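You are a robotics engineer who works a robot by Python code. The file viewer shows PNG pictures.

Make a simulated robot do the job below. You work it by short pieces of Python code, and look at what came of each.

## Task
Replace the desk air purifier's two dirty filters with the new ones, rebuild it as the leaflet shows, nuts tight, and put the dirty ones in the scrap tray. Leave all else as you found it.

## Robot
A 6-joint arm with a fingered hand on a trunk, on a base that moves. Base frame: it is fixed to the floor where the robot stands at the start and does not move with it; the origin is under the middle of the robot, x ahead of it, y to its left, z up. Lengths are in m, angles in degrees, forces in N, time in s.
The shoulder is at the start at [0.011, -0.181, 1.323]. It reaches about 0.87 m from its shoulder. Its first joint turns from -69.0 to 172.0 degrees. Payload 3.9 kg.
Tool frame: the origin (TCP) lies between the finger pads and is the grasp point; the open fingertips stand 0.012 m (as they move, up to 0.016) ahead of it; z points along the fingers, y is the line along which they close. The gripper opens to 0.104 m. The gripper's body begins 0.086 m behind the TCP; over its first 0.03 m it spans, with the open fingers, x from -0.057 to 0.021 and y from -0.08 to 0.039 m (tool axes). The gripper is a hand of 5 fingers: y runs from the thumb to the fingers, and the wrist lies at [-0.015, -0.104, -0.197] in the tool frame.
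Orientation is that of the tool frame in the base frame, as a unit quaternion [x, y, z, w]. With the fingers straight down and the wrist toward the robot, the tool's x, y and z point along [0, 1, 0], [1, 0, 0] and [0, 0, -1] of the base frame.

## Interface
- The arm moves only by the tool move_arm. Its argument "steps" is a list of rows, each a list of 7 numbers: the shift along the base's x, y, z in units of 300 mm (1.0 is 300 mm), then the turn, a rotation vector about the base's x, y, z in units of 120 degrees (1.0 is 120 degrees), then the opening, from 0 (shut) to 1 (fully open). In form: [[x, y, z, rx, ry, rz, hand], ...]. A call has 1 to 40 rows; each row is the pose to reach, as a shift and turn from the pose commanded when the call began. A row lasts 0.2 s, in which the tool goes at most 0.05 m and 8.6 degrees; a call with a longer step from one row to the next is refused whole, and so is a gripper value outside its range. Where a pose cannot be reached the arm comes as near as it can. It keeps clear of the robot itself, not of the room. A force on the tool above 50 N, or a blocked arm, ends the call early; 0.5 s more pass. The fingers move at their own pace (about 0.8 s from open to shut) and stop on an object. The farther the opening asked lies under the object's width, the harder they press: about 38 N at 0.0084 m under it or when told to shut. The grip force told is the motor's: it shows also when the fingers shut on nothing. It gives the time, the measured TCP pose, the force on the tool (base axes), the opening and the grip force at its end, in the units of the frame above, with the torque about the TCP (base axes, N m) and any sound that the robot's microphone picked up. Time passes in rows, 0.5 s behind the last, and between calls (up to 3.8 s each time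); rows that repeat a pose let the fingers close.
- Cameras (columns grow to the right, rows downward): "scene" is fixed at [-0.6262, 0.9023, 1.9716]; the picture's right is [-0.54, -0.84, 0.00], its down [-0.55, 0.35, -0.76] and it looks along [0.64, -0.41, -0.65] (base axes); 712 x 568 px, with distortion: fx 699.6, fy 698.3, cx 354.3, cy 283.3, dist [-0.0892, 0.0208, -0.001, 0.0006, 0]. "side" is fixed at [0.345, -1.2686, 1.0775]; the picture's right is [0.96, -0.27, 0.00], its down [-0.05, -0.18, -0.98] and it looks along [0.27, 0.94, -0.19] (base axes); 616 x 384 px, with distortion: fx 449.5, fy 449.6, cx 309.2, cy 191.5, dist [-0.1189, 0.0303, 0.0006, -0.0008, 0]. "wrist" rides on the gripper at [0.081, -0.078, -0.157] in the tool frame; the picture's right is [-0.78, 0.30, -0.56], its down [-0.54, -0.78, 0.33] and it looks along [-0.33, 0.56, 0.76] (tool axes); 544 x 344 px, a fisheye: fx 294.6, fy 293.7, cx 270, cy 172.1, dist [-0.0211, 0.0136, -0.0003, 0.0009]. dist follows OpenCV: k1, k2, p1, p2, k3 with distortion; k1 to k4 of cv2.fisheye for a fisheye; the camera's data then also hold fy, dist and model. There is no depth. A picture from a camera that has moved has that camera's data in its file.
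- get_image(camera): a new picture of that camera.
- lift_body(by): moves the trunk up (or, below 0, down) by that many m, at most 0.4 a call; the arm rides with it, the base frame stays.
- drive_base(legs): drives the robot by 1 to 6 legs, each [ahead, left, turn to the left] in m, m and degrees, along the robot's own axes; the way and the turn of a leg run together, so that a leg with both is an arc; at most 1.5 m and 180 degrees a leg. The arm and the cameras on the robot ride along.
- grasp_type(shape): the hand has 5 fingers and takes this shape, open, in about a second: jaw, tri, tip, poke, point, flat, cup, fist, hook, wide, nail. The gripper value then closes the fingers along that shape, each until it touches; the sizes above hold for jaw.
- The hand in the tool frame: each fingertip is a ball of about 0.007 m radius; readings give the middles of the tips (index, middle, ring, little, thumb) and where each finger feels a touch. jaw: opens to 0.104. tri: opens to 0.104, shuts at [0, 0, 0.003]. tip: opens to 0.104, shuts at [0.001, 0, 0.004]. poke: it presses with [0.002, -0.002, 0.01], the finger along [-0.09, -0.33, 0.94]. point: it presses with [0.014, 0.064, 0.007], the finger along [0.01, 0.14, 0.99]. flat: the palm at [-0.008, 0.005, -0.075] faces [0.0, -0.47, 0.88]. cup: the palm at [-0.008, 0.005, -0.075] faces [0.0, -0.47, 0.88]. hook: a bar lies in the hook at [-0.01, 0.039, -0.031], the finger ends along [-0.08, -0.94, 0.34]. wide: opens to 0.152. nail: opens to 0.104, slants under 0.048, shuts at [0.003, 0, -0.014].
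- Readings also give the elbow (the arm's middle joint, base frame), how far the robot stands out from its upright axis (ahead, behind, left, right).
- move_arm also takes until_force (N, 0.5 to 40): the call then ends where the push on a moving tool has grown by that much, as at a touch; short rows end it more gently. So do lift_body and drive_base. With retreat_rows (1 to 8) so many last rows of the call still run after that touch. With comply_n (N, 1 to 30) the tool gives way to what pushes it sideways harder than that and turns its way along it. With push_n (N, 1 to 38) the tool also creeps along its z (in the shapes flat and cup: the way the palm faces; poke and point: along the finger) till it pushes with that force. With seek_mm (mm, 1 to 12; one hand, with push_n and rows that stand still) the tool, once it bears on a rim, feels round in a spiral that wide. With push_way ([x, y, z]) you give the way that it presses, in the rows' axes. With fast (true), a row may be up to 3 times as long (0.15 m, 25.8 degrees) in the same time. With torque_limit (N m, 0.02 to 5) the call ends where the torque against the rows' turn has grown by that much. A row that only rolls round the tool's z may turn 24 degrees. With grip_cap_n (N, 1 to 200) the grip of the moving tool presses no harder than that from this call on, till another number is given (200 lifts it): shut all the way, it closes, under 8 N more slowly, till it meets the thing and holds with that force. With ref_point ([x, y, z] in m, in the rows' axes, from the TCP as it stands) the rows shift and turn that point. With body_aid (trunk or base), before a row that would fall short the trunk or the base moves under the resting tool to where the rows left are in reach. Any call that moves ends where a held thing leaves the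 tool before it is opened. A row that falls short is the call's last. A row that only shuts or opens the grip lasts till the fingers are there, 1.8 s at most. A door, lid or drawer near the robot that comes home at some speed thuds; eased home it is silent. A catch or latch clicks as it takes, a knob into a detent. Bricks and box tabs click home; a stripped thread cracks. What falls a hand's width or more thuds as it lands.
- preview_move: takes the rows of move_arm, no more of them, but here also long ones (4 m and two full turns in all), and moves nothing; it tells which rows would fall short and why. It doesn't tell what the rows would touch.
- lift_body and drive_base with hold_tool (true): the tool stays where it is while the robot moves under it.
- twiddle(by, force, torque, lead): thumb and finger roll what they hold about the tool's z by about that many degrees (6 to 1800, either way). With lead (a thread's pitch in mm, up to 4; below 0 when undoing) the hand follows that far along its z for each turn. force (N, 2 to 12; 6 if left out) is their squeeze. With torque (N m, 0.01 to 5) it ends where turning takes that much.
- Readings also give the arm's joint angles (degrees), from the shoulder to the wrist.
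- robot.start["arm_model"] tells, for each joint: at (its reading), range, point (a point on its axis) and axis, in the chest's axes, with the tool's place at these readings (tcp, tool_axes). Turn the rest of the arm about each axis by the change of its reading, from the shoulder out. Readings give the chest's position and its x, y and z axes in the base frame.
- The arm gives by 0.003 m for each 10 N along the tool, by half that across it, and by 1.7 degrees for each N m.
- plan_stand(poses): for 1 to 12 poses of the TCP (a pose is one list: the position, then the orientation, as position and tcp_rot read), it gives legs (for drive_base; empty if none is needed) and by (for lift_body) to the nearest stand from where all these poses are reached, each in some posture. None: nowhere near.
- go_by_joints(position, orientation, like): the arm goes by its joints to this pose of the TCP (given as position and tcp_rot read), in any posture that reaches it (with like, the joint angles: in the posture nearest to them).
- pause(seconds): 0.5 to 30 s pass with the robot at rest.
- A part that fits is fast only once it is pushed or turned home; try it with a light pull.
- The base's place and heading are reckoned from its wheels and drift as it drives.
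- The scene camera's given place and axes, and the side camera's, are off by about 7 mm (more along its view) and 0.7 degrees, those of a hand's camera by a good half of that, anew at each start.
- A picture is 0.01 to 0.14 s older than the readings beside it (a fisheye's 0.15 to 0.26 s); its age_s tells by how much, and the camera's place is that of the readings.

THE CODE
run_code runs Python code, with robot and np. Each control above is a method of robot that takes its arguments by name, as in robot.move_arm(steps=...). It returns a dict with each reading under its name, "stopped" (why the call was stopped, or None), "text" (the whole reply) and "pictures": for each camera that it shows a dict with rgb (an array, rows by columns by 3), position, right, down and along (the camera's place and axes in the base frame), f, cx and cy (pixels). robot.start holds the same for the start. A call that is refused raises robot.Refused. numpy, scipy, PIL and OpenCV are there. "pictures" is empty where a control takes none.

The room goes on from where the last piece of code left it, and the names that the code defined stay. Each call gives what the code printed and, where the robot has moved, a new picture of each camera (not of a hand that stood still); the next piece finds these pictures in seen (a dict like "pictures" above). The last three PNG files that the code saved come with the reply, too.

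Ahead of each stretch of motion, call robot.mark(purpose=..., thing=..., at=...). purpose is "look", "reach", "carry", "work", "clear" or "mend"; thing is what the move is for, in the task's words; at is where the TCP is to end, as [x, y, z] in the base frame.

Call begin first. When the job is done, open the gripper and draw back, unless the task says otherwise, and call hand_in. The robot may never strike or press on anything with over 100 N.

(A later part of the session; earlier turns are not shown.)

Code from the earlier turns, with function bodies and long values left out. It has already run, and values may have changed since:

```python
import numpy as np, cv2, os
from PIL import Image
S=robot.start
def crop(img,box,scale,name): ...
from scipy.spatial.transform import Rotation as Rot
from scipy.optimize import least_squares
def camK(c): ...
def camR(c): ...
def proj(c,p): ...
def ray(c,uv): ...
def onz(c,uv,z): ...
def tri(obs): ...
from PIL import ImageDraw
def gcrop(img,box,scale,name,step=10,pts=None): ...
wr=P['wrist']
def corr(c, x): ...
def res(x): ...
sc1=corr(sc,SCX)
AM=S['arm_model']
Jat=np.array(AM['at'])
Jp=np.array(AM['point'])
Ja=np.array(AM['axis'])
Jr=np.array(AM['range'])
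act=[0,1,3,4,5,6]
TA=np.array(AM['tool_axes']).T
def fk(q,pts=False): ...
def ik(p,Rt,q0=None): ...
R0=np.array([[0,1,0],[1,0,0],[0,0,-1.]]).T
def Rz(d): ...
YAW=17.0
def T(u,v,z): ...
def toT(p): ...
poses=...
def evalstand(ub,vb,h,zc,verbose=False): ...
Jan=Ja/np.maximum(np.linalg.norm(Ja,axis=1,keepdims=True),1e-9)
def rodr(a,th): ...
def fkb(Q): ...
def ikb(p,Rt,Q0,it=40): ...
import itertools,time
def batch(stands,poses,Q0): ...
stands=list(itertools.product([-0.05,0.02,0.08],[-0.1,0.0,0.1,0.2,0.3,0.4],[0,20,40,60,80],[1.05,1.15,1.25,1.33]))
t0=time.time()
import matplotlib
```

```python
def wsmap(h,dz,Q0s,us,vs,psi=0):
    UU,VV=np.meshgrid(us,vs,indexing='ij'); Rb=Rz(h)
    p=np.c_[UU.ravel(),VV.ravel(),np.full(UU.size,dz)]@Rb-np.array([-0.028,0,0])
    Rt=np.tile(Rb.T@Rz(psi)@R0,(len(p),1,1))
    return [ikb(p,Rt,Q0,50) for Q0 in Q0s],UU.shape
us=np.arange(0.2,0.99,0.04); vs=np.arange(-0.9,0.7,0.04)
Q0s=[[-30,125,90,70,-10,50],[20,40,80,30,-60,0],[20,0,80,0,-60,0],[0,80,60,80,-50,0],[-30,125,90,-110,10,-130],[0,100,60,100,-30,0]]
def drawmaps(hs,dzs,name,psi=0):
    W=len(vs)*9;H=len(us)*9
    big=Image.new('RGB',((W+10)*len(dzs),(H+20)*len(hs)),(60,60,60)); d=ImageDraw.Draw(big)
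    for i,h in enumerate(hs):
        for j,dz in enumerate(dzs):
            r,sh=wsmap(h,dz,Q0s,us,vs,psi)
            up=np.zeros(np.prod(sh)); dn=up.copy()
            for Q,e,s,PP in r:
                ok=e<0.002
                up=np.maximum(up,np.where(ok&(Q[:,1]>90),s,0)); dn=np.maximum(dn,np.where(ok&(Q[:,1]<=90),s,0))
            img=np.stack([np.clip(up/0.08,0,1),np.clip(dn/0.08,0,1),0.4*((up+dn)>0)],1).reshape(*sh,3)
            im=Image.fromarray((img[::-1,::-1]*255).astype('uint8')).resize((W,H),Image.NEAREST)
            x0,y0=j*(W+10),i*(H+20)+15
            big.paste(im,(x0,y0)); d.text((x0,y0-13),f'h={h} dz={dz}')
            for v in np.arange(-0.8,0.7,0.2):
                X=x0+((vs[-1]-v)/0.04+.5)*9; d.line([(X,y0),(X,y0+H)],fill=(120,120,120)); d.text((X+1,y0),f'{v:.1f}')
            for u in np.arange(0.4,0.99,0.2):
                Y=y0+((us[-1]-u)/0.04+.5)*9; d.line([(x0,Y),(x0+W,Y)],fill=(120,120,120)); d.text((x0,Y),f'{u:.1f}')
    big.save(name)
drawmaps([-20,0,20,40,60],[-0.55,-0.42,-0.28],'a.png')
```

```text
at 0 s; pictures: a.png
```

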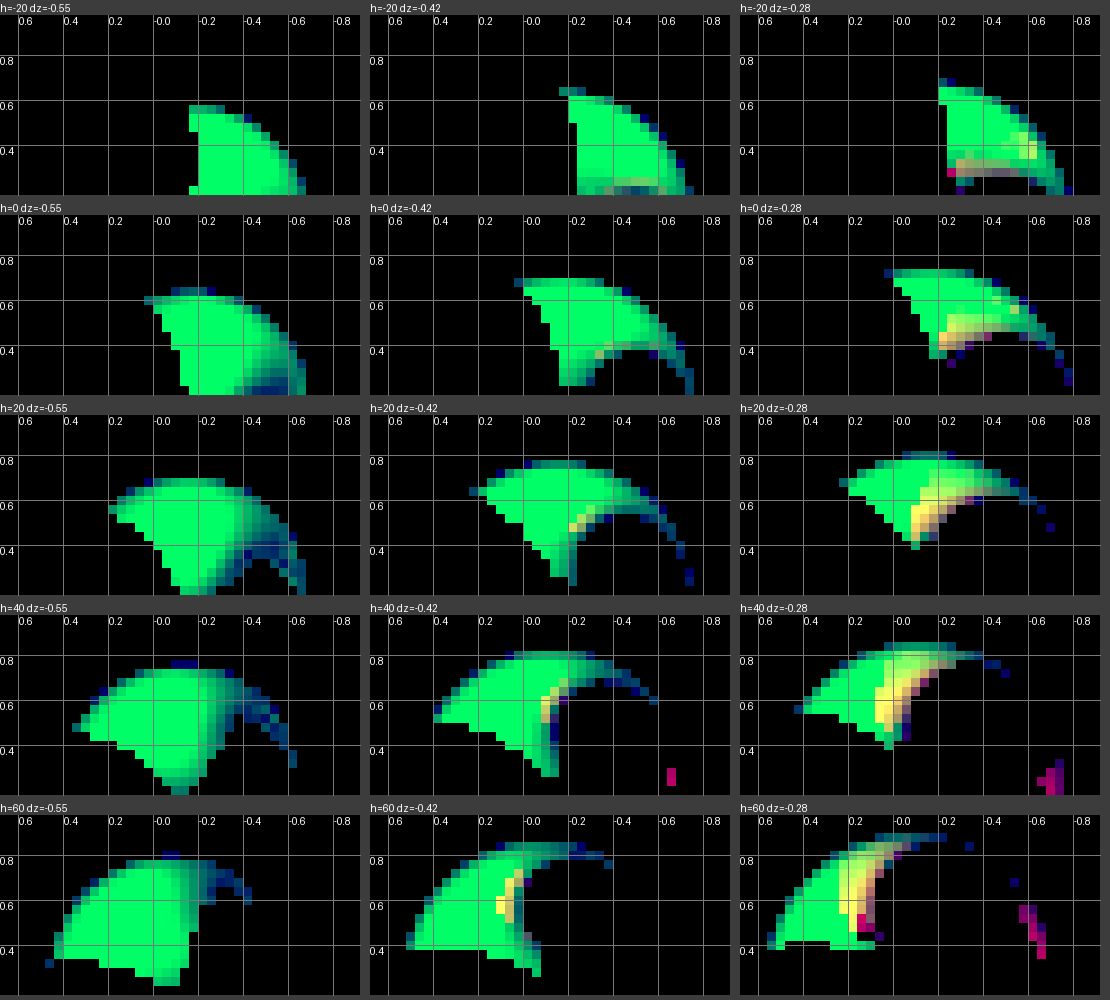

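```python
RODS=np.array([[0.534,0.13],[0.534,-0.016]])
def evalT(stand,tg,Q0=(20,40,80,30,-60,0),it=40):
    # stand (N,4): ub,vb,h,zc ; tg (N,4): u,v,z,psi  (table frame)
    stand=np.atleast_2d(stand); tg=np.atleast_2d(tg); stand,tg=np.broadcast_arrays(stand,tg)
    Rb=Rot.from_euler('z',stand[:,2:3],degrees=True).as_matrix()
    c=np.c_[stand[:,:2],stand[:,3]]+Rb@np.array([-0.028,0,0])
    p=np.einsum('nji,nj->ni',Rb,tg[:,:3]-c)
    Rt=Rot.from_euler('z',tg[:,3:4]-stand[:,2:3],degrees=True).as_matrix()@R0
    Q,e,s,PP=ikb(p,Rt,Q0,it)
    W=np.einsum('nij,nkj->nki',Rb,PP)+c[:,None]
    marg=np.minimum(Q-Jr[act,0],Jr[act,1]-Q).min(1)
    # clearance of elbow-wrist-hand root line to rods (segments from z .8 to .972)
    pts=np.concatenate([W[:,2,None]*(1-a)+W[:,4,None]*a for a in np.linspace(0,1,10)]+[W[:,5,None]],1)
    cl=np.full(len(Q),9.)
    for r in RODS:
        d=np.sqrt((pts[...,0]-r[0])**2+(pts[...,1]-r[1])**2+np.maximum(pts[...,2]-0.972,0)**2).min(1); cl=np.minimum(cl,d)
    return Q,e,s,marg,cl,W
def score(stands,tgs,zcs=(1.35,),psis=(0,)):
    # best over zc, psi of worst over tgs
    stands=np.array(stands); best=np.zeros(len(stands)); arg=np.zeros((len(stands),2))
    for zc in zcs:
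        for ps in psis:
            w=np.full(len(stands),9.)
            for t in tgs:
                Q,e,s,m,cl,W=evalT(np.c_[stands,np.full(len(stands),zc)],np.r_[t,ps],it=25)
                w=np.minimum(w,np.where((e<0.001)&(m>3)&(cl>0.075)&(Q[:,1]<90),s,0))
            b=w>best; best[b]=w[b]; arg[b]=(zc,ps)
    return best,arg
st=np.array(list(itertools.product([-0.03,0.01,0.05,0.09],np.arange(-0.15,0.5,0.05),[0,10,20,30,40,50,60])))
t0=time.time()
SC={}
SC['pur']=score(st,[(0.534,0.057,0.82),(0.534,0.057,1.01),(0.534,0.13,0.99),(0.534,-0.016,0.99)])
SC['blue']=score(st,[(0.635,0.36,0.795),(0.635,0.36,0.9)],zcs=(1.35,1.28,1.2))
SC['green']=score(st,[(0.77,0.37,0.805),(0.77,0.37,0.9)],zcs=(1.35,1.28,1.2))
for n,(u,v) in {'sc1':(0.50,-0.44),'sc2':(0.635,-0.44),'R1':(0.47,-0.125),'R2':(0.47,-0.28),'R3':(0.615,-0.245),'R4':(0.66,-0.10),'L1':(0.465,0.25),'L2':(0.465,0.43)}.items():
    SC[n]=score(st,[(u,v,0.79),(u,v,0.87)],psis=(0,) if n[0]=='L' else (0,20))
print(time.time()-t0)
print(list(SC))
for i in np.where(SC['pur'][0]>0.03)[0]:
    row=[SC[k][0][i] for k in SC]
    if sum(r>0.02 for r in row)>=6: print(st[i],np.round(np.array(row)*1000).astype(int),SC['blue'][1][i,0],SC['green'][1][i,0])
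```

```text
6.602203130722046
['pur', 'blue', 'green', 'sc1', 'sc2', 'R1', 'R2', 'R3', 'R4', 'L1', 'L2']
[-0.03 -0.15 40.  ] [ 87   0   0   0  51 105  75  98  72   0   0] 0.0 0.0
[-0.03 -0.1  40.  ] [ 98   0   0   0  38 104  44  91  79   0   0] 0.0 0.0
[-0.03  0.1  20.  ] [103   0   0  22   0 103  53  48  37   0   0] 0.0 0.0
[-0.03  0.15 30.  ] [51 59  0  0  0 39  0 36 55 88  0] 1.2 0.0
at 0 s; pictures: none, as the robot has not moved
```

```python
print(list(SC))
for i in np.where(SC['pur'][0]>0.03)[0]:
    row=[SC[k][0][i] for k in SC]
    if sum(r>0.02 for r in row)>=4 or row[2]>0 or row[3]>0: print(st[i],np.round(np.array(row)*1000).astype(int),SC['blue'][1][i,0],SC['green'][1][i,0])
print('green')
for i in np.where((SC['green'][0]>0.05)&(SC['blue'][0]>0.05))[0]:
    row=[SC[k][0][i] for k in SC]
    print(st[i],np.round(np.array(row)*1000).astype(int),SC['blue'][1][i,0],SC['green'][1][i,0])
```

```text
] [ 45 122   0   0   0  31   0   0   0 107   0] 1.2 0.0
[ 0.05 -0.15 50.  ] [ 99   0   0   0   0  98  44  59 107   0   0] 0.0 0.0
[ 0.05 -0.15 60.  ] [76  0  0  0  0 87  0  0 92 61  0] 0.0 0.0
[ 0.05 -0.1  60.  ] [51  0  0  0  0 71  0  0 69 89  0] 0.0 0.0
[ 0.05  0.   40.  ] [ 68  31   0   0   3  72   0  13 102   0   0] 1.2 0.0
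[ 0.05  0.05 40.  ] [41 78  0  0  0 44  0  0 91  0  0] 1.2 0.0
[ 0.05  0.1  30.  ] [53  0  0  0  0 48  0 40 93  0  0] 0.0 0.0
[ 0.05  0.15 20.  ] [66  0  0  0  0 64  0 62 89  0  0] 0.0 0.0
[ 0.05  0.2  20.  ] [45  0  0  0  0 31  0 49 78  0  0] 0.0 0.0
[ 0.05  0.25 10.  ] [70  0  0  0  0 71 47  0 58  0  0] 0.0 0.0
[ 0.05  0.3  10.  ] [56  0  0  0  0 52 35  0 30  0  0] 0.0 0.0
[ 0.05  0.35 10.  ] [31 68 26  0  0 38  0  0  0 96  0] 1.35 1.2
[0.05 0.45 0.  ] [ 79  99   0   0   0  42   0   0   0 107   0] 1.28 0.0
[ 0.09 -0.1  60.  ] [59 29  0  0  0 81  0  0 66  0  0] 1.2 0.0
[ 0.09 -0.05 50.  ] [63 50  0  0  0 78  0  0 83  0  0] 1.2 0.0
[ 0.09  0.   50.  ] [37 88  0  0  0 57  0  0 57  0  0] 1.2 0.0
[ 0.09  0.05 40.  ] [41 67  0  0  0 48  0  0 80  0  0] 1.28 0.0
[ 0.09  0.25 10.  ] [52  0  0  0  0 46 20 45 79  0  0] 0.0 0.0
[0.09 0.3  0.  ] [76  0  0  0  0 81 49  0 47  0  0] 0.0 0.0
[0.09 0.45 0.  ] [ 55  83  73   0   0  50   0   0   0 102   0] 1.35 1.2
green
[-0.03  0.2  60.  ] [  0 101  50   0   0   0   0   0   0  88 107] 1.28 1.2
[-0.03  0.25 60.  ] [  0 103  67   0   0   0   0   0   0  68 110] 1.35 1.2
[-0.03  0.3  50.  ] [  0 101  63   0   0   0   0   0   0  77 104] 1.28 1.2
[-0.03  0.3  60.  ] [  0  88  66   0   0   0   0   0   0  40 110] 1.35 1.2
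[-0.03  0.35 50.  ] [  0 104  72   0   0   0   0   0   0  51 106] 1.35 1.2
[-0.03  0.35 60.  ] [ 0 64 60  0  0  0  0  0  0  0 98] 1.35 1.28
[-0.03  0.4  40.  ] [  0 101  61   0   0   0   0   0   0  64 102] 1.28 1.2
[-0.03  0.4  50.  ] [  0  89  71   0   0   0   0   0   0   0 103] 1.35 1.2
[-0.03  0.45 40.  ] [  0  97  65   0   0   0   0   0   0  25 104] 1.35 1.2
[-0.03  0.45 50.  ] [ 0 66 59  0  0  0  0  0  0  0 89] 1.35 1.2
[ 0.01  0.15 60.  ] [  0 114  65   0   0   0   0   0   0 103 102] 1.28 1.2
[ 0.01  0.2  50.  ] [  0 114  64   0   0   0   0   0   0 103  97] 1.2 1.2
[ 0.01  0.2  60.  ] [  0 105  82   0   0   0   0   0   0  91 107] 1.35 1.2
[ 0.01  0.25 40.  ] [  0 122  57   0   0   0   0   0  30 100   0] 1.2 1.2
[ 0.01  0.25 50.  ] [  0 111  83   0   0   0   0   0   0  94 100] 1.28 1.2
[ 0.01  0.25 60.  ] [  0 102  78   0   0   0   0   0   0  74 109] 1.35 1.2
[ 0.01  0.3  40.  ] [  0 116  77   0   0   0   0   0  22  97  93] 1.28 1.2
[ 0.01  0.3  50.  ] [  0 106  91   0   0   0   0   0   0  78 102] 1.35 1.2
[ 0.01  0.3  60.  ] [  0  82  78   0   0   0   0   0   0  52 108] 1.35 1.28
[ 0.01  0.35 30.  ] [  0 117  64   0   0   0   0   0   0 100   0] 1.2 1.2
[ 0.01  0.35 40.  ] [  0 108  88   0   0   0   0   0   0  83  96] 1.28 1.2
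[ 0.01  0.35 50.  ] [  0 100  83   0   0   0   0   0   0  54 103] 1.35 1.2
[ 0.01  0.35 60.  ] [ 0 54 62  0  0  0  0  0  0  0 99] 1.35 1.35
[ 0.01  0.4  30.  ] [  0 117  76   0   0   0   0   0   0  89  92] 1.28 1.2
[ 0.01  0.4  40.  ] [  0 104  93   0   0   0   0   0   0  60  99] 1.35 1.2
[ 0.01  0.4  50.  ] [  0  80  83   0   0   0   0   0   0   0 101] 1.35 1.28
[ 0.01  0.45 20.  ] [  0 116  52   0   0   0   0   0   0  97  91] 1.2 1.2
[ 0.01  0.45 30.  ] [  0 107  82   0   0   0   0   0   0  70  97] 1.28 1.2
[ 0.01  0.45 40.  ] [  0 100  87   0   0   0   0   0   0  18 101] 1.35 1.2
[ 0.01  0.45 50.  ] [ 0 51 68  0  0  0  0  0  0  0 89] 1.35 1.28
[ 0.05  0.1  60.  ] [  0 118  72   0   0   0   0   0   0 105  95] 1.2 1.2
[ 0.05  0.15 50.  ] [  0 124  74   0   0   0   0   0   0  99   0] 1.2 1.2
[ 0.05  0.15 60.  ] [  0 113  91   0   0   0   0   0   0 101 103] 1.28 1.2
[ 0.05  0.2  40.  ] [  0 123  71   0   0   0   0   0  18  93   0] 1.2 1.2
[ 0.05  0.2  50.  ] [  0 118  94   0   0   0   0   0   0  99   0] 1.28 1.2
[ 0.05  0.2  60.  ] [  0 110  92   0   0   0   0   0   0  93 106] 1.35 1.2
[ 0.05  0.25 30.  ] [  0 120  65   0   0   0   0  15  56  91   0] 1.2 1.2
[ 0.05  0.25 40.  ] [  0 116  92   0   0   0   0   0   2  95   0] 1.2 1.2
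[ 0.05  0.25 50.  ] [  0 106 104   0   0   0   0   0   0  94  98] 1.28 1.2
[ 0.05  0.25 60.  ] [  0  99  91   0   0   0   0   0   0  81 106] 1.35 1.28
[ 0.05  0.3  20.  ] [  0 117  52   0   0   0   0   0  49  92   0] 1.2 1.2
[ 0.05  0.3  30.  ] [  0 118  85   0   0   0   0   0  44  95   0] 1.2 1.2
[ 0.05  0.3  40.  ] [  0 113 104   0   0   0   0   0   0  95   0] 1.28 1.2
[ 0.05  0.3  50.  ] [  0 109  99   0   0   0   0   0   0  81  98] 1.35 1.28
[ 0.05  0.3  60.  ] [  0  78  86   0   0   0   0   0   0  63 105] 1.35 1.35
[ 0.05  0.35 20.  ] [  0 120  73   0   0   0   0   0  20  98   0] 1.2 1.2
[ 0.05  0.35 30.  ] [  0 115  98   0   0   0   0   0  31  96   0] 1.28 1.2
[ 0.05  0.35 40.  ] [  0 105 108   0   0   0   0   0   0  82  92] 1.35 1.2
[ 0.05  0.35 50.  ] [ 0 94 94  0  0  0  0  0  0 61 99] 1.35 1.28
[ 0.05  0.4  10.  ] [  0 119  51   0   0  47   0   0   0 103   0] 1.2 1.2
[ 0.05  0.4  20.  ] [  0 114  86   0   0   0   0   0   0  98   0] 1.2 1.2
[ 0.05  0.4  30.  ] [  0 109 106   0   0   0   0   0   0  84   0] 1.28 1.2
[ 0.05  0.4  40.  ] [  0 106 101   0   0   0   0   0   0  59  94] 1.35 1.28
[ 0.05  0.4  50.  ] [ 0 72 86  0  0  0  0  0  0  0 98] 1.35 1.35
[ 0.05  0.45 10.  ] [  0 119  64   0   0  34   0   0   0 102   0] 1.2 1.2
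[ 0.05  0.45 20.  ] [  0 116  93   0   0   0   0   0   0  89   0] 1.28 1.2
[ 0.05  0.45 30.  ] [  0 104 108   0   0   0   0   0   0  63  93] 1.35 1.2
[ 0.05  0.45 40.  ] [ 0 91 98  0  0  0  0  0  0  0 96] 1.35 1.28
[ 0.09  0.05 60.  ] [  0 122  71   0   0   0   0   0   0 103   0] 1.2 1.2
[ 0.09  0.1  50.  ] [  0 123  75   0   0   0   0   0   0   0   0] 1.2 1.2
[ 0.09  0.1  60.  ] [  0 118  95   0   0   0   0   0   0 101   0] 1.2 1.2
[ 0.09  0.15 40.  ] [  0 120  76   0   0   0   0   0  12   0   0] 1.2 1.2
[ 0.09  0.15 50.  ] [  0 121  98   0   0   0   0   0   0  93   0] 1.2 1.2
[ 0.09  0.15 60.  ] [  0 112  94   0   0   0   0   0   0  98   0] 1.28 1.28
[ 0.09  0.2  30.  ] [ 0 78 74  0  0  0  0  0 62  0  0] 1.35 1.2
[ 0.09  0.2  40.  ] [  0 119  98   0   0   0   0   0   0   0   0] 1.2 1.2
[ 0.09  0.2  50.  ] [  0 116 112   0   0   0   0   0   0  93   0] 1.28 1.2
[ 0.09  0.2  60.  ] [  0 112 104   0   0   0   0   0   0  93 103] 1.35 1.28
[ 0.09  0.25 30.  ] [  0 117  95   0   0   0   0   0  41   0   0] 1.2 1.2
[ 0.09  0.25 40.  ] [  0 114 112   0   0   0   0   0   0  89   0] 1.28 1.2
[ 0.09  0.25 50.  ] [  0 107 108   0   0   0   0   0   0  93   0] 1.35 1.28
[ 0.09  0.25 60.  ] [  0  97  99   0   0   0   0   0   0  87 102] 1.35 1.35
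[ 0.09  0.3  20.  ] [ 0 82 88  0  0  0 10 21 60  0  0] 1.35 1.2
[ 0.09  0.3  30.  ] [  0 111 109   0   0   0   0   0  27  90   0] 1.28 1.2
[ 0.09  0.3  40.  ] [  0 107 118   0   0   0   0   0   0  91   0] 1.28 1.2
[ 0.09  0.3  50.  ] [  0 105 105   0   0   0   0   0   0  86   0] 1.35 1.28
[ 0.09  0.3  60.  ] [  0  76  93   0   0   0   0   0   0  75 100] 1.35 1.35
[ 0.09  0.35 20.  ] [  0 110 102   0   0   0   8   0  46  94   0] 1.2 1.2
[ 0.09  0.35 30.  ] [  0 110 118   0   0   0   0   0  30  92   0] 1.28 1.2
[ 0.09  0.35 40.  ] [  0 106 114   0   0   0   0   0   0  83   0] 1.35 1.28
[ 0.09  0.35 50.  ] [  0  89 105   0   0   0   0   0   0  69  93] 1.35 1.35
[ 0.09  0.4  10.  ] [  0 106  91   0   0  18   0   0   0  99   0] 1.28 1.2
[ 0.09  0.4  20.  ] [  0 113 112   0   0   0   0   0  22  93   0] 1.28 1.2
[ 0.09  0.4  30.  ] [  0 103 118   0   0   0   0   0  18  81   0] 1.35 1.2
[ 0.09  0.4  40.  ] [  0  99 107   0   0   0   0   0   0  62  88] 1.35 1.28
[ 0.09  0.4  50.  ] [ 0 66 95  0  0  0  0  0  0  0 93] 1.35 1.35
[0.09 0.45 0.  ] [ 55  83  73   0   0  50   0   0   0 102   0] 1.35 1.2
[ 0.09  0.45 10.  ] [  0 112 100   0   0  36   0   0   0  95   0] 1.28 1.2
[ 0.09  0.45 20.  ] [  0 107 118   0   0   0   0   0   0  82   0] 1.28 1.2
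[ 0.09  0.45 30.  ] [  0 106 115   0   0   0   0   0   0  59  87] 1.35 1.28
[ 0.09  0.45 40.  ] [ 0 82 98  0  0  0  0  0  0  0 90] 1.35 1.35
at 0 s; pictures: none, as the robot has not moved
```

```python
def tablemap(stand,zc=1.35,psis=(-20,0,20,40,60),zs=(0.79,0.88)):
    uu=np.arange(0.40,0.90,0.02); vv=np.arange(-0.56,0.52,0.02)
    UU,VV=np.meshgrid(uu,vv,indexing='ij'); out={}
    for ps in psis:
        w=np.full(UU.size,9.)
        for z in zs:
            Q,e,s,m,cl,W=evalT(np.r_[stand,zc],np.c_[UU.ravel(),VV.ravel(),np.full(UU.size,z),np.full(UU.size,ps)],it=25)
            w=np.minimum(w,np.where((e<0.001)&(m>3)&(cl>0.07)&(Q[:,1]<90),s,0))
        out[ps]=w.reshape(UU.shape)
    z0=out[0]; an=np.max(list(out.values()),0)
    img=np.stack([np.clip(an/0.08,0,1),np.clip(z0/0.08,0,1),0.4*(an>0)],-1)
    k=7; im=Image.fromarray((img[::-1,::-1]*255).astype('uint8')).resize((len(vv)*k,len(uu)*k),Image.NEAREST); d=ImageDraw.Draw(im)
    f=lambda u,v:(((vv[-1]-v)/0.02+.5)*k,((uu[-1]-u)/0.02+.5)*k)
    for (u0,u1,v0,v1) in [(0.464,0.604,-0.03,0.145),(0.425,0.705,-0.541,-0.344),(0.545,0.865,0.25,0.465),(0.745,0.9,-0.53,-0.11)]:
        d.rectangle([f(u1,v1),f(u0,v0)],outline=(0,200,255))
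    ps=score([stand],[(0.534,0.057,0.82),(0.534,0.057,1.01),(0.534,0.13,0.99),(0.534,-0.016,0.99)],zcs=(zc,))[0][0]
    d.text((2,2),f'{stand} pur {ps:.3f}',fill=(255,255,255))
    return im
cands=[(-0.03,-0.1,40),(-0.03,0.0,30),(-0.03,0.1,20),(-0.03,0.05,35),(0.0,0.0,40),(0.0,-0.1,50),(-0.08,0.0,40),(-0.08,0.1,30),(0.02,0.15,15),(0.05,-0.15,55),(0.0,-0.05,35),(-0.05,0.2,20),(0.05,0.2,5),(0.03,0.1,25),(-0.08,-0.1,50)]
ims=[tablemap(c) for c in cands]
big=Image.new('RGB',(3*(ims[0].width+5),5*(ims[0].height+5)),(90,90,90))
for i,im in enumerate(ims): big.paste(im,((i%3)*(im.width+5),(i//3)*(im.height+5)))
big.save('a.png')
```

```text
at 0 s; pictures: a.png
```

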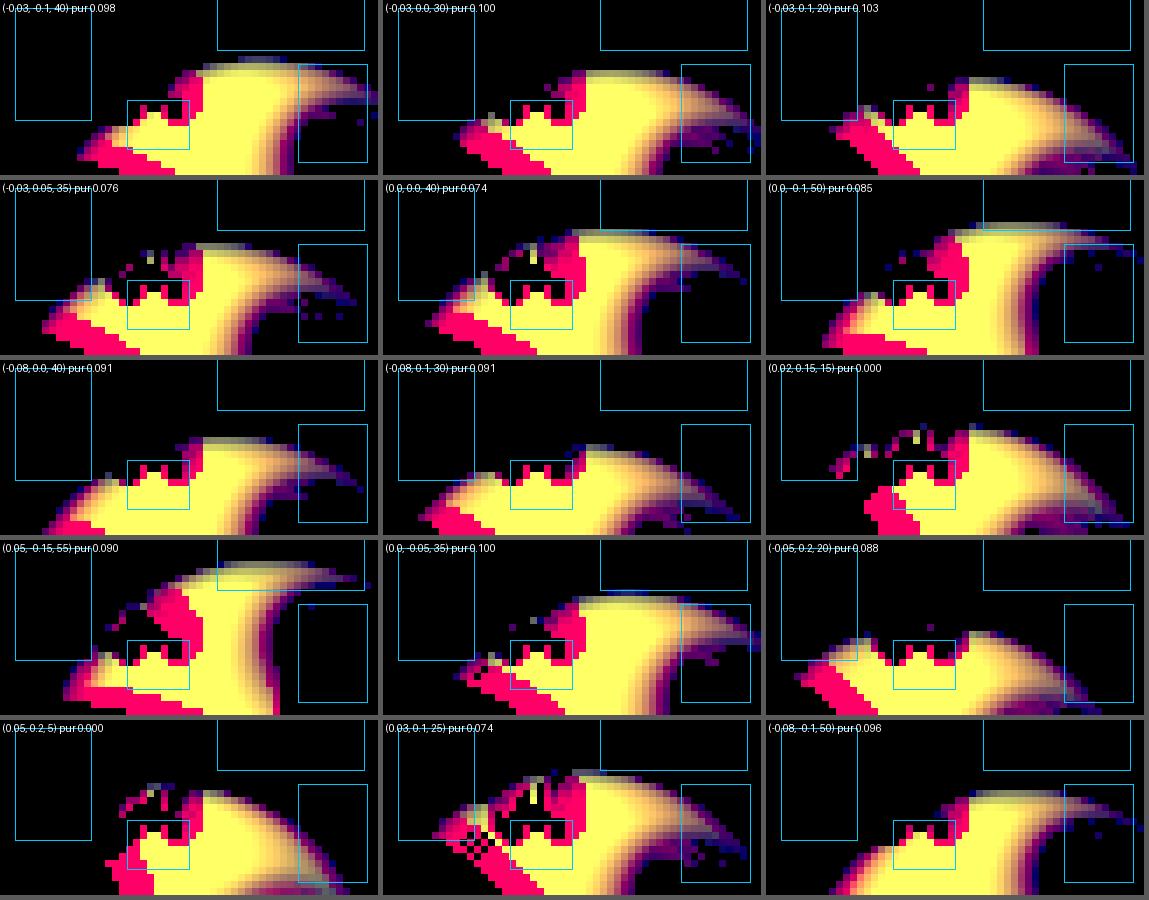

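```python
st=np.array(list(itertools.product([-0.08,-0.06,-0.04,-0.02,0.0,0.02],np.arange(-0.02,0.2,0.03),[10,15,20,25,30,35])))
SC={}
SC['pur']=score(st,[(0.534,0.057,0.82),(0.534,0.057,1.03),(0.534,0.13,1.0),(0.534,-0.016,1.0)])
for n,(u,v,ps) in {'sc1':(0.52,-0.435,(-60,-40,-20,0,20,40)),'sc2':(0.61,-0.435,(-60,-40,-20,0,20,40)),'R1':(0.468,-0.13,(0,)),'R2':(0.47,-0.28,(0,-20,-40)),'R3':(0.605,-0.245,(0,)),'N':(0.63,-0.11,(40,)),'L1':(0.465,0.25,(0,)),'L1y':(0.47,0.24,(20,40))}.items():
    SC[n]=score(st,[(u,v,0.79),(u,v,0.87)],psis=ps)
print(list(SC))
M=np.array([SC[k][0] for k in SC]).T
val=np.minimum(M[:,[0,3,4,5,6,8]].min(1),M[:,1:3].max(1)*1.5)
for i in np.argsort(-val)[:15]: print(st[i],np.round(M[i]*1000).astype(int),[SC[k][1][i,1] for k in ('sc1','sc2','R2','L1y')])
for n,uv,z in [('ext',(672,565),0),('cabcorner',(170,455),0.72),('cab2',(60,355),0.72),('tabFL',(251,461),0.778),('tabBL',(97,340),0.778),('tabFR',(516.5,217.7),0.778),('leg',(433,437),0),('cloth',(445,400),0)]:
    print(n,toT(onz(sc1,uv,z)[0]))
```

```text
['pur', 'sc1', 'sc2', 'R1', 'R2', 'R3', 'N', 'L1', 'L1y']
[-0.04 -0.02 35.  ] [101  43  52  98  67  78  63   0  77] [np.float64(-60.0), np.float64(-40.0), np.float64(-40.0), np.float64(40.0)]
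[-0.02 -0.02 35.  ] [96 25 62 95 62 81 72  0 80] [np.float64(-60.0), np.float64(-40.0), np.float64(-40.0), np.float64(40.0)]
[-0.02  0.04 30.  ] [90 48 30 89 57 71 64  0 90] [np.float64(-60.0), np.float64(-40.0), np.float64(-40.0), np.float64(40.0)]
[-0.04  0.01 30.  ] [101  62  23 101  76  75  55   0  80] [np.float64(-60.0), np.float64(-40.0), np.float64(-40.0), np.float64(40.0)]
[-0.04  0.01 35.  ] [91 35 36 88 52 70 60  0 87] [np.float64(-60.0), np.float64(-40.0), np.float64(-40.0), np.float64(40.0)]
[-0.04  0.04 30.  ] [95 58  0 93 64 67 51  0 89] [np.float64(-60.0), np.float64(0.0), np.float64(-40.0), np.float64(40.0)]
[-0.06 -0.02 35.  ] [100  54  29 101  72  73  49   0  73] [np.float64(-60.0), np.float64(-40.0), np.float64(-40.0), np.float64(40.0)]
[-0.02  0.1  25.  ] [ 85  61   0  85  58  60  47   0 100] [np.float64(-60.0), np.float64(0.0), np.float64(-40.0), np.float64(40.0)]
[-0.06  0.01 35.  ] [96 49  0 93 59 66 46  0 85] [np.float64(-60.0), np.float64(0.0), np.float64(-40.0), np.float64(40.0)]
[-0.02  0.01 35.  ] [86  0 53 85 45 73 68  0 88] [np.float64(-60.0), np.float64(-40.0), np.float64(-40.0), np.float64(40.0)]
[-0.04  0.07 30.  ] [85 54  0 83 51 60 45  0 97] [np.float64(-60.0), np.float64(0.0), np.float64(-40.0), np.float64(40.0)]
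[-0.06  0.04 35.  ] [85 45  0 82 44 59 41 75 93] [np.float64(-60.0), np.float64(0.0), np.float64(-40.0), np.float64(40.0)]
[-0.02  0.07 30.  ] [80 44  0 78 40 64 59  0 97] [np.float64(-60.0), np.float64(0.0), np.float64(-40.0), np.float64(40.0)]
[-0.02  0.13 25.  ] [ 76  44   0  73  45  51  37   0 105] [np.float64(-60.0), np.float64(0.0), np.float64(-40.0), np.float64(40.0)]
[-0.06 -0.02 30.  ] [ 94  74   8 105  91  75  35   0  62] [np.float64(-60.0), np.float64(-20.0), np.float64(-40.0), np.float64(40.0)]
ext [-0.4183 -0.3498  0.    ]
cabcorner [0.5636 0.5992 0.72  ]
cab2 [1.0209 0.5843 0.72  ]
tabFL [0.3817 0.5212 0.778 ]
tabBL [0.932  0.5163 0.778 ]
tabFR [ 0.3983 -0.6007  0.778 ]
leg [ 0.4268 -0.2952  0.    ]
cloth [ 0.4893 -0.4624  0.    ]
at 0 s; pictures: none, as the robot has not moved
```

```python
LF=np.array([[0.8695,0.1528,1.0388],[0.9959,-0.2475,1.0412],[0.878,-0.285,0.78],[0.752,0.115,0.78]])
for a in (8,12,16,20,25,30,48):
    c=dict(wr); Rm=Rz(a); sh=np.array([-0.0345,0.0104,0])*a/48
    c['position']=Rm@wr['position']+sh
    for k in('right','down','along'): c[k]=Rm@wr[k]
    print(a,np.round(proj(c,LF)).tolist(),np.round(proj(c,[[0.4724,0.28,0.97],[0.516,0.141,0.97]])).tolist())
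```

```text
8 [[93.0, -122.0], [301.0, -19.0], [212.0, 106.0], [34.0, 20.0]] [[-160.0, -25.0], [-115.0, -2.0]]
12 [[119.0, -111.0], [329.0, 11.0], [231.0, 133.0], [52.0, 31.0]] [[-143.0, -24.0], [-100.0, 6.0]]
16 [[145.0, -98.0], [356.0, 45.0], [249.0, 162.0], [69.0, 45.0]] [[-127.0, -20.0], [-86.0, 16.0]]
20 [[172.0, -82.0], [381.0, 82.0], [266.0, 192.0], [87.0, 61.0]] [[-112.0, -16.0], [-73.0, 29.0]]
25 [[208.0, -57.0], [410.0, 132.0], [284.0, 230.0], [110.0, 85.0]] [[-93.0, -7.0], [-56.0, 50.0]]
30 [[244.0, -25.0], [433.0, 185.0], [300.0, 269.0], [132.0, 112.0]] [[-75.0, 6.0], [-38.0, 77.0]]
48 [[373.0, 150.0], [470.0, 363.0], [329.0, 399.0], [210.0, 239.0]] [[-9.0, 93.0], [38.0, 237.0]]
at 0 s; pictures: none, as the robot has not moved
```

```python
robot.mark(purpose="reach",thing="air purifier",at=[0.67,0.10,1.065])
r=robot.drive_base(legs=[[-0.018,0.010,27]])
print(r['text'])
im=robot.get_image(camera='wrist')
print(im.keys())
w1=im['pictures']['wrist']
crop(w1['rgb'],(100,0,430,260),3.5,'a.png')
```

```text
t: 1.9
position: [0.6706, -0.1596, 1.0659]
tcp_rot: [0.52, 0.854, 0.0, -0.002]
contact_force: [0.7, -0.2, 0.6]
wrist_torque: [0.02, 0.02, 0.0]
gripper_width: 0.1034
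gripper_force: 0.1
shape: jaw
fingertips: [[0.0054, 0.0584, 0.0026], [-0.0109, 0.0588, 0.0045], [-0.0278, 0.0591, 0.0003], [-0.0429, 0.0567, -0.0193], [-0.0003, -0.059, 0.0013]]
joint angles: [-44.3, 130.0, 0.0, 96.6, 80.9, -6.7, 49.4]
elbow: [0.3417, -0.2977, 1.455]
trunk travel left (down, up): [-0.425, 0.032]
robot x, y, heading: [-0.0209, 0.0053, 27.1]
stands out: [0.615, 0.309, 0.293, 0.523]
chest position: [-0.0403, -0.0118, 1.3221]
chest axes: [[0.8898, 0.4563, -0.0044], [-0.4563, 0.8898, 0.0039], [0.0057, -0.0015, 1.0]]
dict_keys(['stopped', 'text', 'taken', 'pictures'])
at 2 s; pictures: scene, wrist, side, a.png
```

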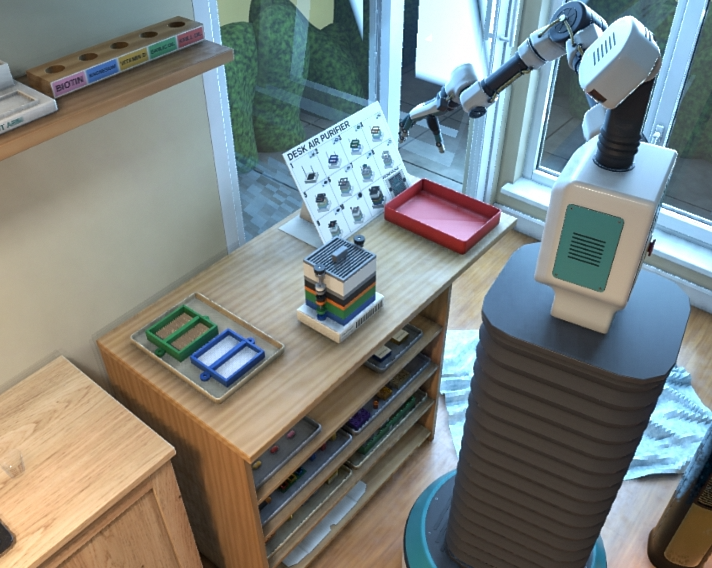

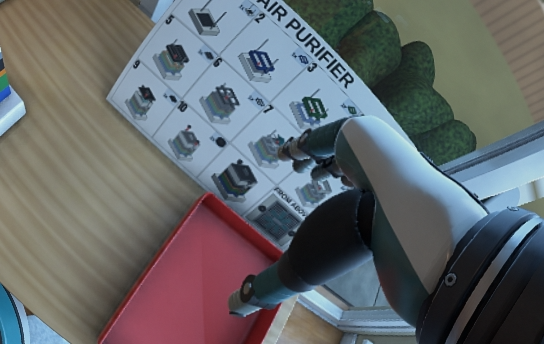

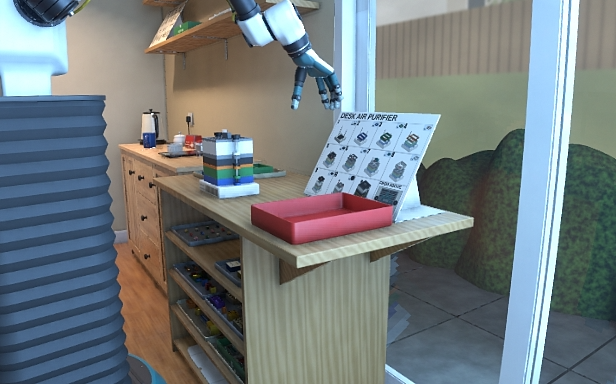

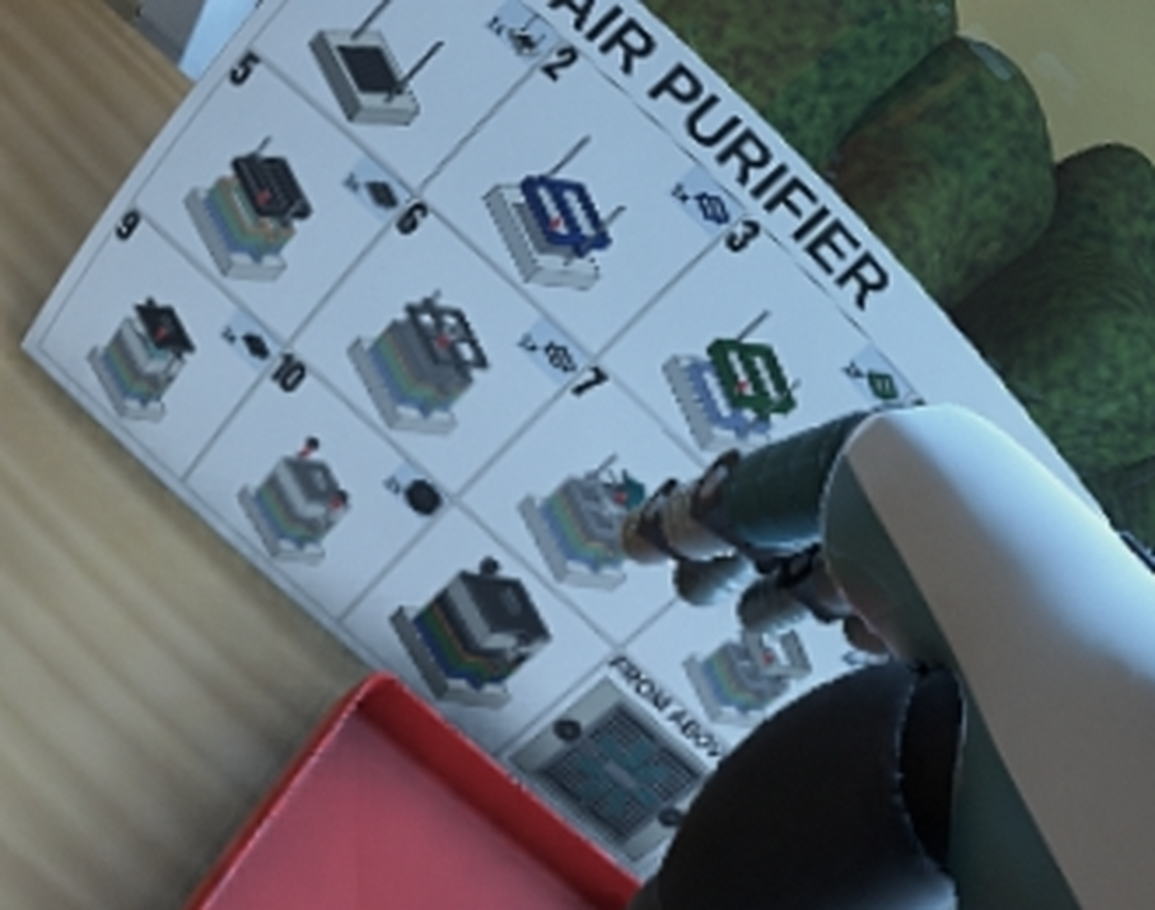

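```python
def avgimg(cam,n=4):
    L=[robot.get_image(camera=cam)['pictures'][cam] for i in range(n)]
    c=dict(L[-1]); c['rgb']=np.mean([l['rgb'].astype(float) for l in L],0).round().astype('uint8'); return c
def rect(c,o,eu,ev,W,H):
    X,Y=np.meshgrid((np.arange(W)+.5)/W,(np.arange(H)+.5)/H)
    p=o+X.reshape(-1,1)*eu+Y.reshape(-1,1)*ev
    uv=proj(c,p).astype('float32').reshape(H,W,2)
    return cv2.remap(c['rgb'],uv[...,0],uv[...,1],cv2.INTER_CUBIC)
w1=avgimg('wrist')
Image.fromarray(rect(w1,LF[0],LF[1]-LF[0],LF[3]-LF[0],1400,1000)).save('a.png')
robot.mark(purpose="reach",thing="air purifier",at=[0.67,0.10,1.065])
r=robot.drive_base(legs=[[-0.010,0.011,21.4]])
print(r['text'])
```

```text
t: 3.6
position: [0.6681, 0.1129, 1.0656]
tcp_rot: [0.349, 0.937, -0.001, -0.002]
contact_force: [-0.4, 0.2, -0.1]
wrist_torque: [0.03, 0.05, 0.02]
gripper_width: 0.1037
gripper_force: 0.0
shape: jaw
fingertips: [[0.0054, 0.0584, 0.0026], [-0.0109, 0.0588, 0.0045], [-0.0278, 0.0591, 0.0003], [-0.0429, 0.0567, -0.0193], [-0.0003, -0.059, 0.0013]]
joint angles: [-44.3, 130.0, 0.0, 96.6, 81.0, -6.7, 49.4]
elbow: [0.414, -0.1392, 1.4551]
trunk travel left (down, up): [-0.425, 0.032]
robot x, y, heading: [-0.0345, 0.0059, 49.3]
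stands out: [0.615, 0.315, 0.284, 0.524]
chest position: [-0.0468, -0.0171, 1.3225]
chest axes: [[0.6553, 0.7553, -0.0043], [-0.7553, 0.6553, 0.0042], [0.006, 0.0005, 1.0]]
at 4 s; pictures: scene, wrist, side, a.png
```

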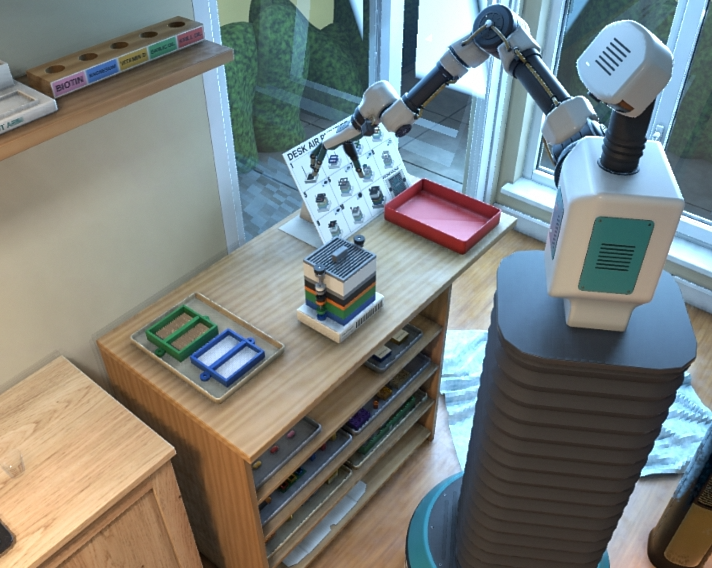

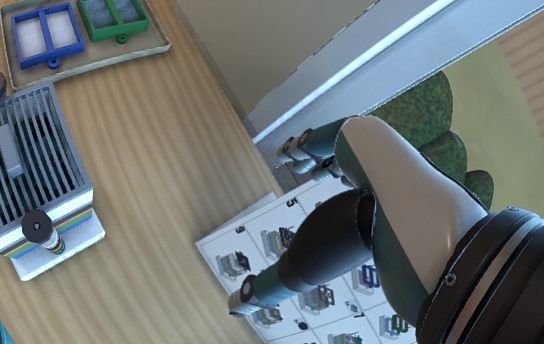

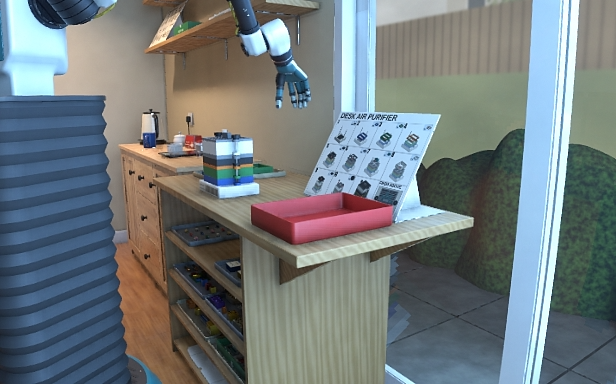

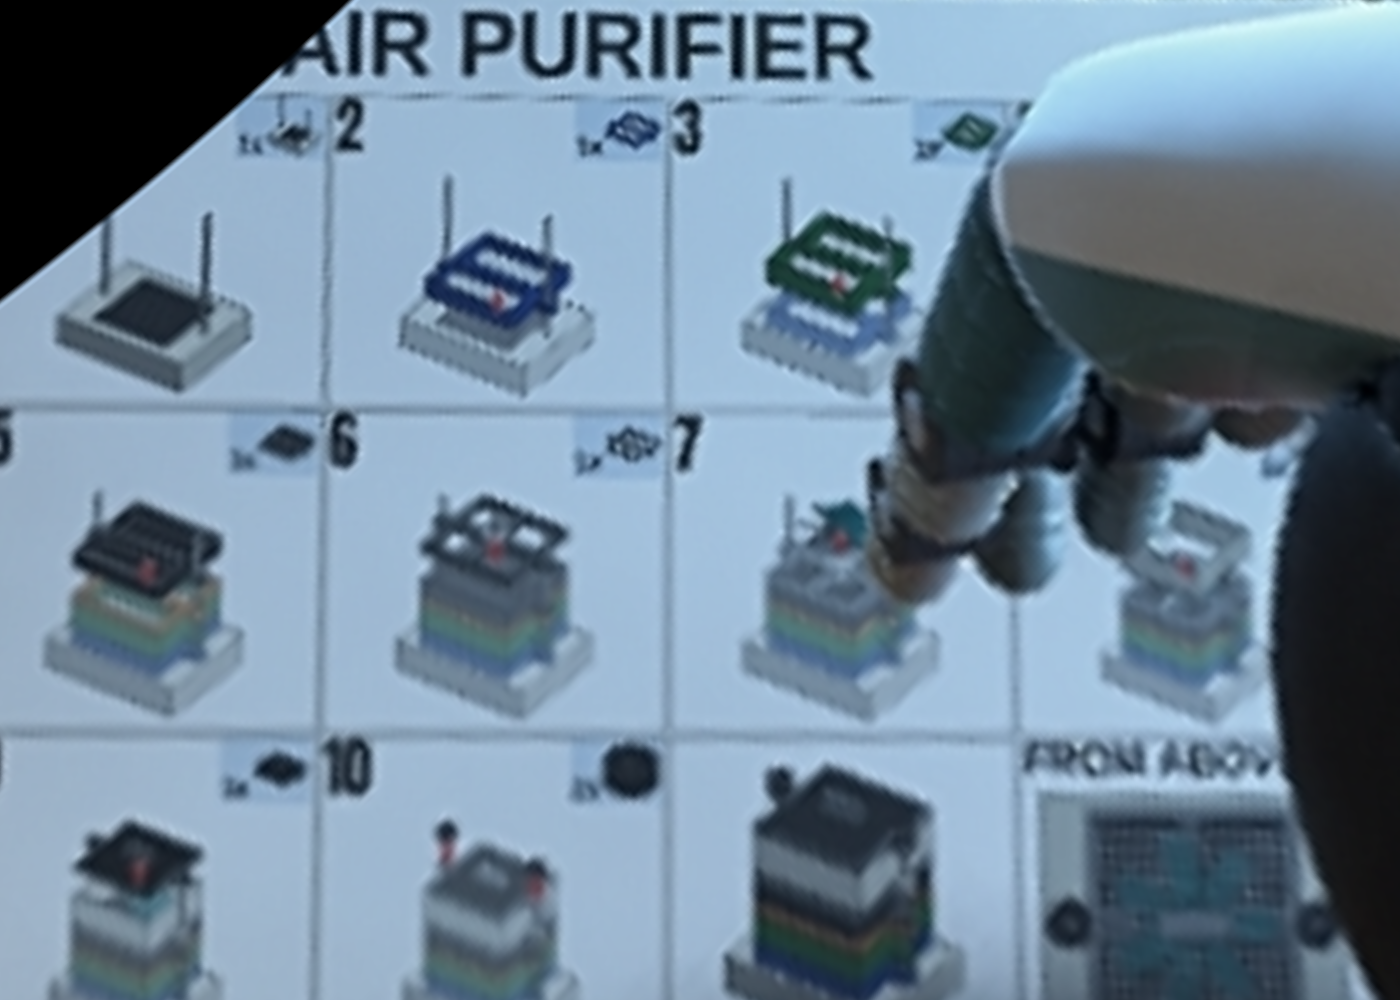

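```python
LAST=r
WP=[]  # wrist pictures with poses
def snap(tag,n=3):
    c=avgimg('wrist',n); c['tag']=tag; c['tcp']=np.array(LAST['position']); c['quat']=np.array(LAST['tcp_rot']); c['tips']=np.array(LAST['fingertips']); c['q']=np.array(LAST['joint angles']); WP.append(c); return c
w2=snap('standA')
gcrop(w2['rgb'],(0,60,130,300),4.2,'a.png')
gcrop(w2['rgb'],(0,0,190,100),6,'b.png')
def chest(r): return np.array(r['chest position']),np.array(r['chest axes']).T
def ikw(p,Rt,Q0,r=None,dz=0):
    c,A=chest(r or LAST); c=c+[0,0,dz]
    p=np.atleast_2d(p); Rt=np.broadcast_to(Rt,(len(p),3,3))
    Q,e,s,PP=ikb((p-c)@A,A.T@Rt,Q0,60)
    return Q,e,s,PP@A.T+c
print(ikw(LAST['position'],Rot.from_quat(LAST['tcp_rot']).as_matrix(),Jat[act])[:3])
YAW=17.6
for n,p in [('R hi',(0.516,0.141,1.02)),('R',(0.516,0.141,0.967)),('L hi',(0.472,0.28,1.02)),('L',(0.472,0.28,0.967)),('C',(0.494,0.21,1.03)),('Clo',(0.494,0.21,0.82))]:
    for dz in (0,0.03):
        for Q0 in (Jat[act],[20,40,80,30,-60,0]):
            Q,e,s,PP=ikw(p,Rz(YAW)@R0,Q0,dz=dz); print(n,dz,np.round(Q[0]),e.round(4),s.round(3),toT(PP[0,2]))
```

```text
(array([[-45.297 , 131.0252,  95.5079,  86.9353,  -5.7009,  44.3965]]), array([0.]), array([0.0093]))
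R hi 0 [-48. 137. 124.  29. -44. 139.] [0.] [0.091] [ 0.3637 -0.2194  1.4632]
R hi 0 [  16.   12.  117.   -7. -100.   28.] [0.] [0.084] [ 0.2097 -0.1285  1.0195]
R hi 0.03 [-54. 139. 121.  24. -43. 145.] [0.] [0.094] [ 0.3755 -0.204   1.4761]
R hi 0.03 [ 13.  11. 114.  -8. -95.  29.] [0.] [0.09] [ 0.1934 -0.1347  1.0428]
R 0 [-58. 140. 118.  20. -43. 150.] [0.] [0.095] [ 0.3836 -0.1912  1.4321]
R 0 [ 11.  11. 112.  -8. -91.  30.] [0.] [0.095] [ 0.1821 -0.1384  1.0088]
R 0.03 [-64. 143. 114.  16. -42. 156.] [0.] [0.097] [ 0.3926 -0.1738  1.4423]
R 0.03 [  8.  10. 109.  -9. -85.  31.] [0.] [0.103] [ 0.1691 -0.142   1.0347]
L hi 0 [-55. 147. 116.  38. -31. 168.] [0.1739] [0.07] [ 0.378  -0.1585  1.4577]
L hi 0 [ 28. -14.  97. -33. -91.  24.] [0.] [0.12] [0.1825 0.029  1.0534]
L hi 0.03 [-60. 147. 114.  35. -33. 171.] [0.1822] [0.074] [ 0.3866 -0.1532  1.4673]
L hi 0.03 [ 25. -14.  95. -32. -87.  26.] [0.] [0.121] [0.1727 0.02   1.0746]
L 0 [-63. 147. 112.  33. -34. 172.] [0.1854] [0.077] [ 0.3922 -0.1497  1.4212]
L 0 [ 23. -13.  93. -32. -84.  27.] [0.] [0.122] [0.1661 0.0133 1.0388]
L 0.03 [-66. 147. 109.  30. -35. 172.] [0.1822] [0.08] [ 0.3961 -0.1473  1.438 ]
L 0.03 [ 21. -13.  90. -31. -79.  30.] [0.] [0.121] [0.1591 0.005  1.0626]
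C 0 [-50. 147. 121.  35. -36. 154.] [0.0617] [0.08] [ 0.3674 -0.165   1.4782]
C 0 [ 24.  -4. 109. -22. -98.  22.] [0.] [0.105] [ 0.2001 -0.0309  1.0326]
C 0.03 [-55. 147. 118.  30. -37. 158.] [0.0671] [0.084] [ 0.3783 -0.1582  1.4869]
C 0.03 [ 21.  -4. 107. -22. -94.  24.] [0.] [0.109] [ 0.1862 -0.0402  1.054 ]
Clo 0 [-66. 147. 100.  13. -40. 172.] [0.2037] [0.093] [ 0.3961 -0.1473  1.408 ]
Clo 0 [ 10.  -2.  84. -23. -63.  36.] [0.] [0.11] [ 0.1426 -0.0751  1.003 ]
Clo 0.03 [-66. 147.  98.  12. -42. 172.] [0.2479] [0.094] [ 0.3961 -0.1473  1.438 ]
Clo 0.03 [ 10.  -2.  78. -24. -58.  39.] [0.] [0.103] [ 0.1432 -0.0764  1.0329]
at 4 s; pictures: a.png, b.png
```

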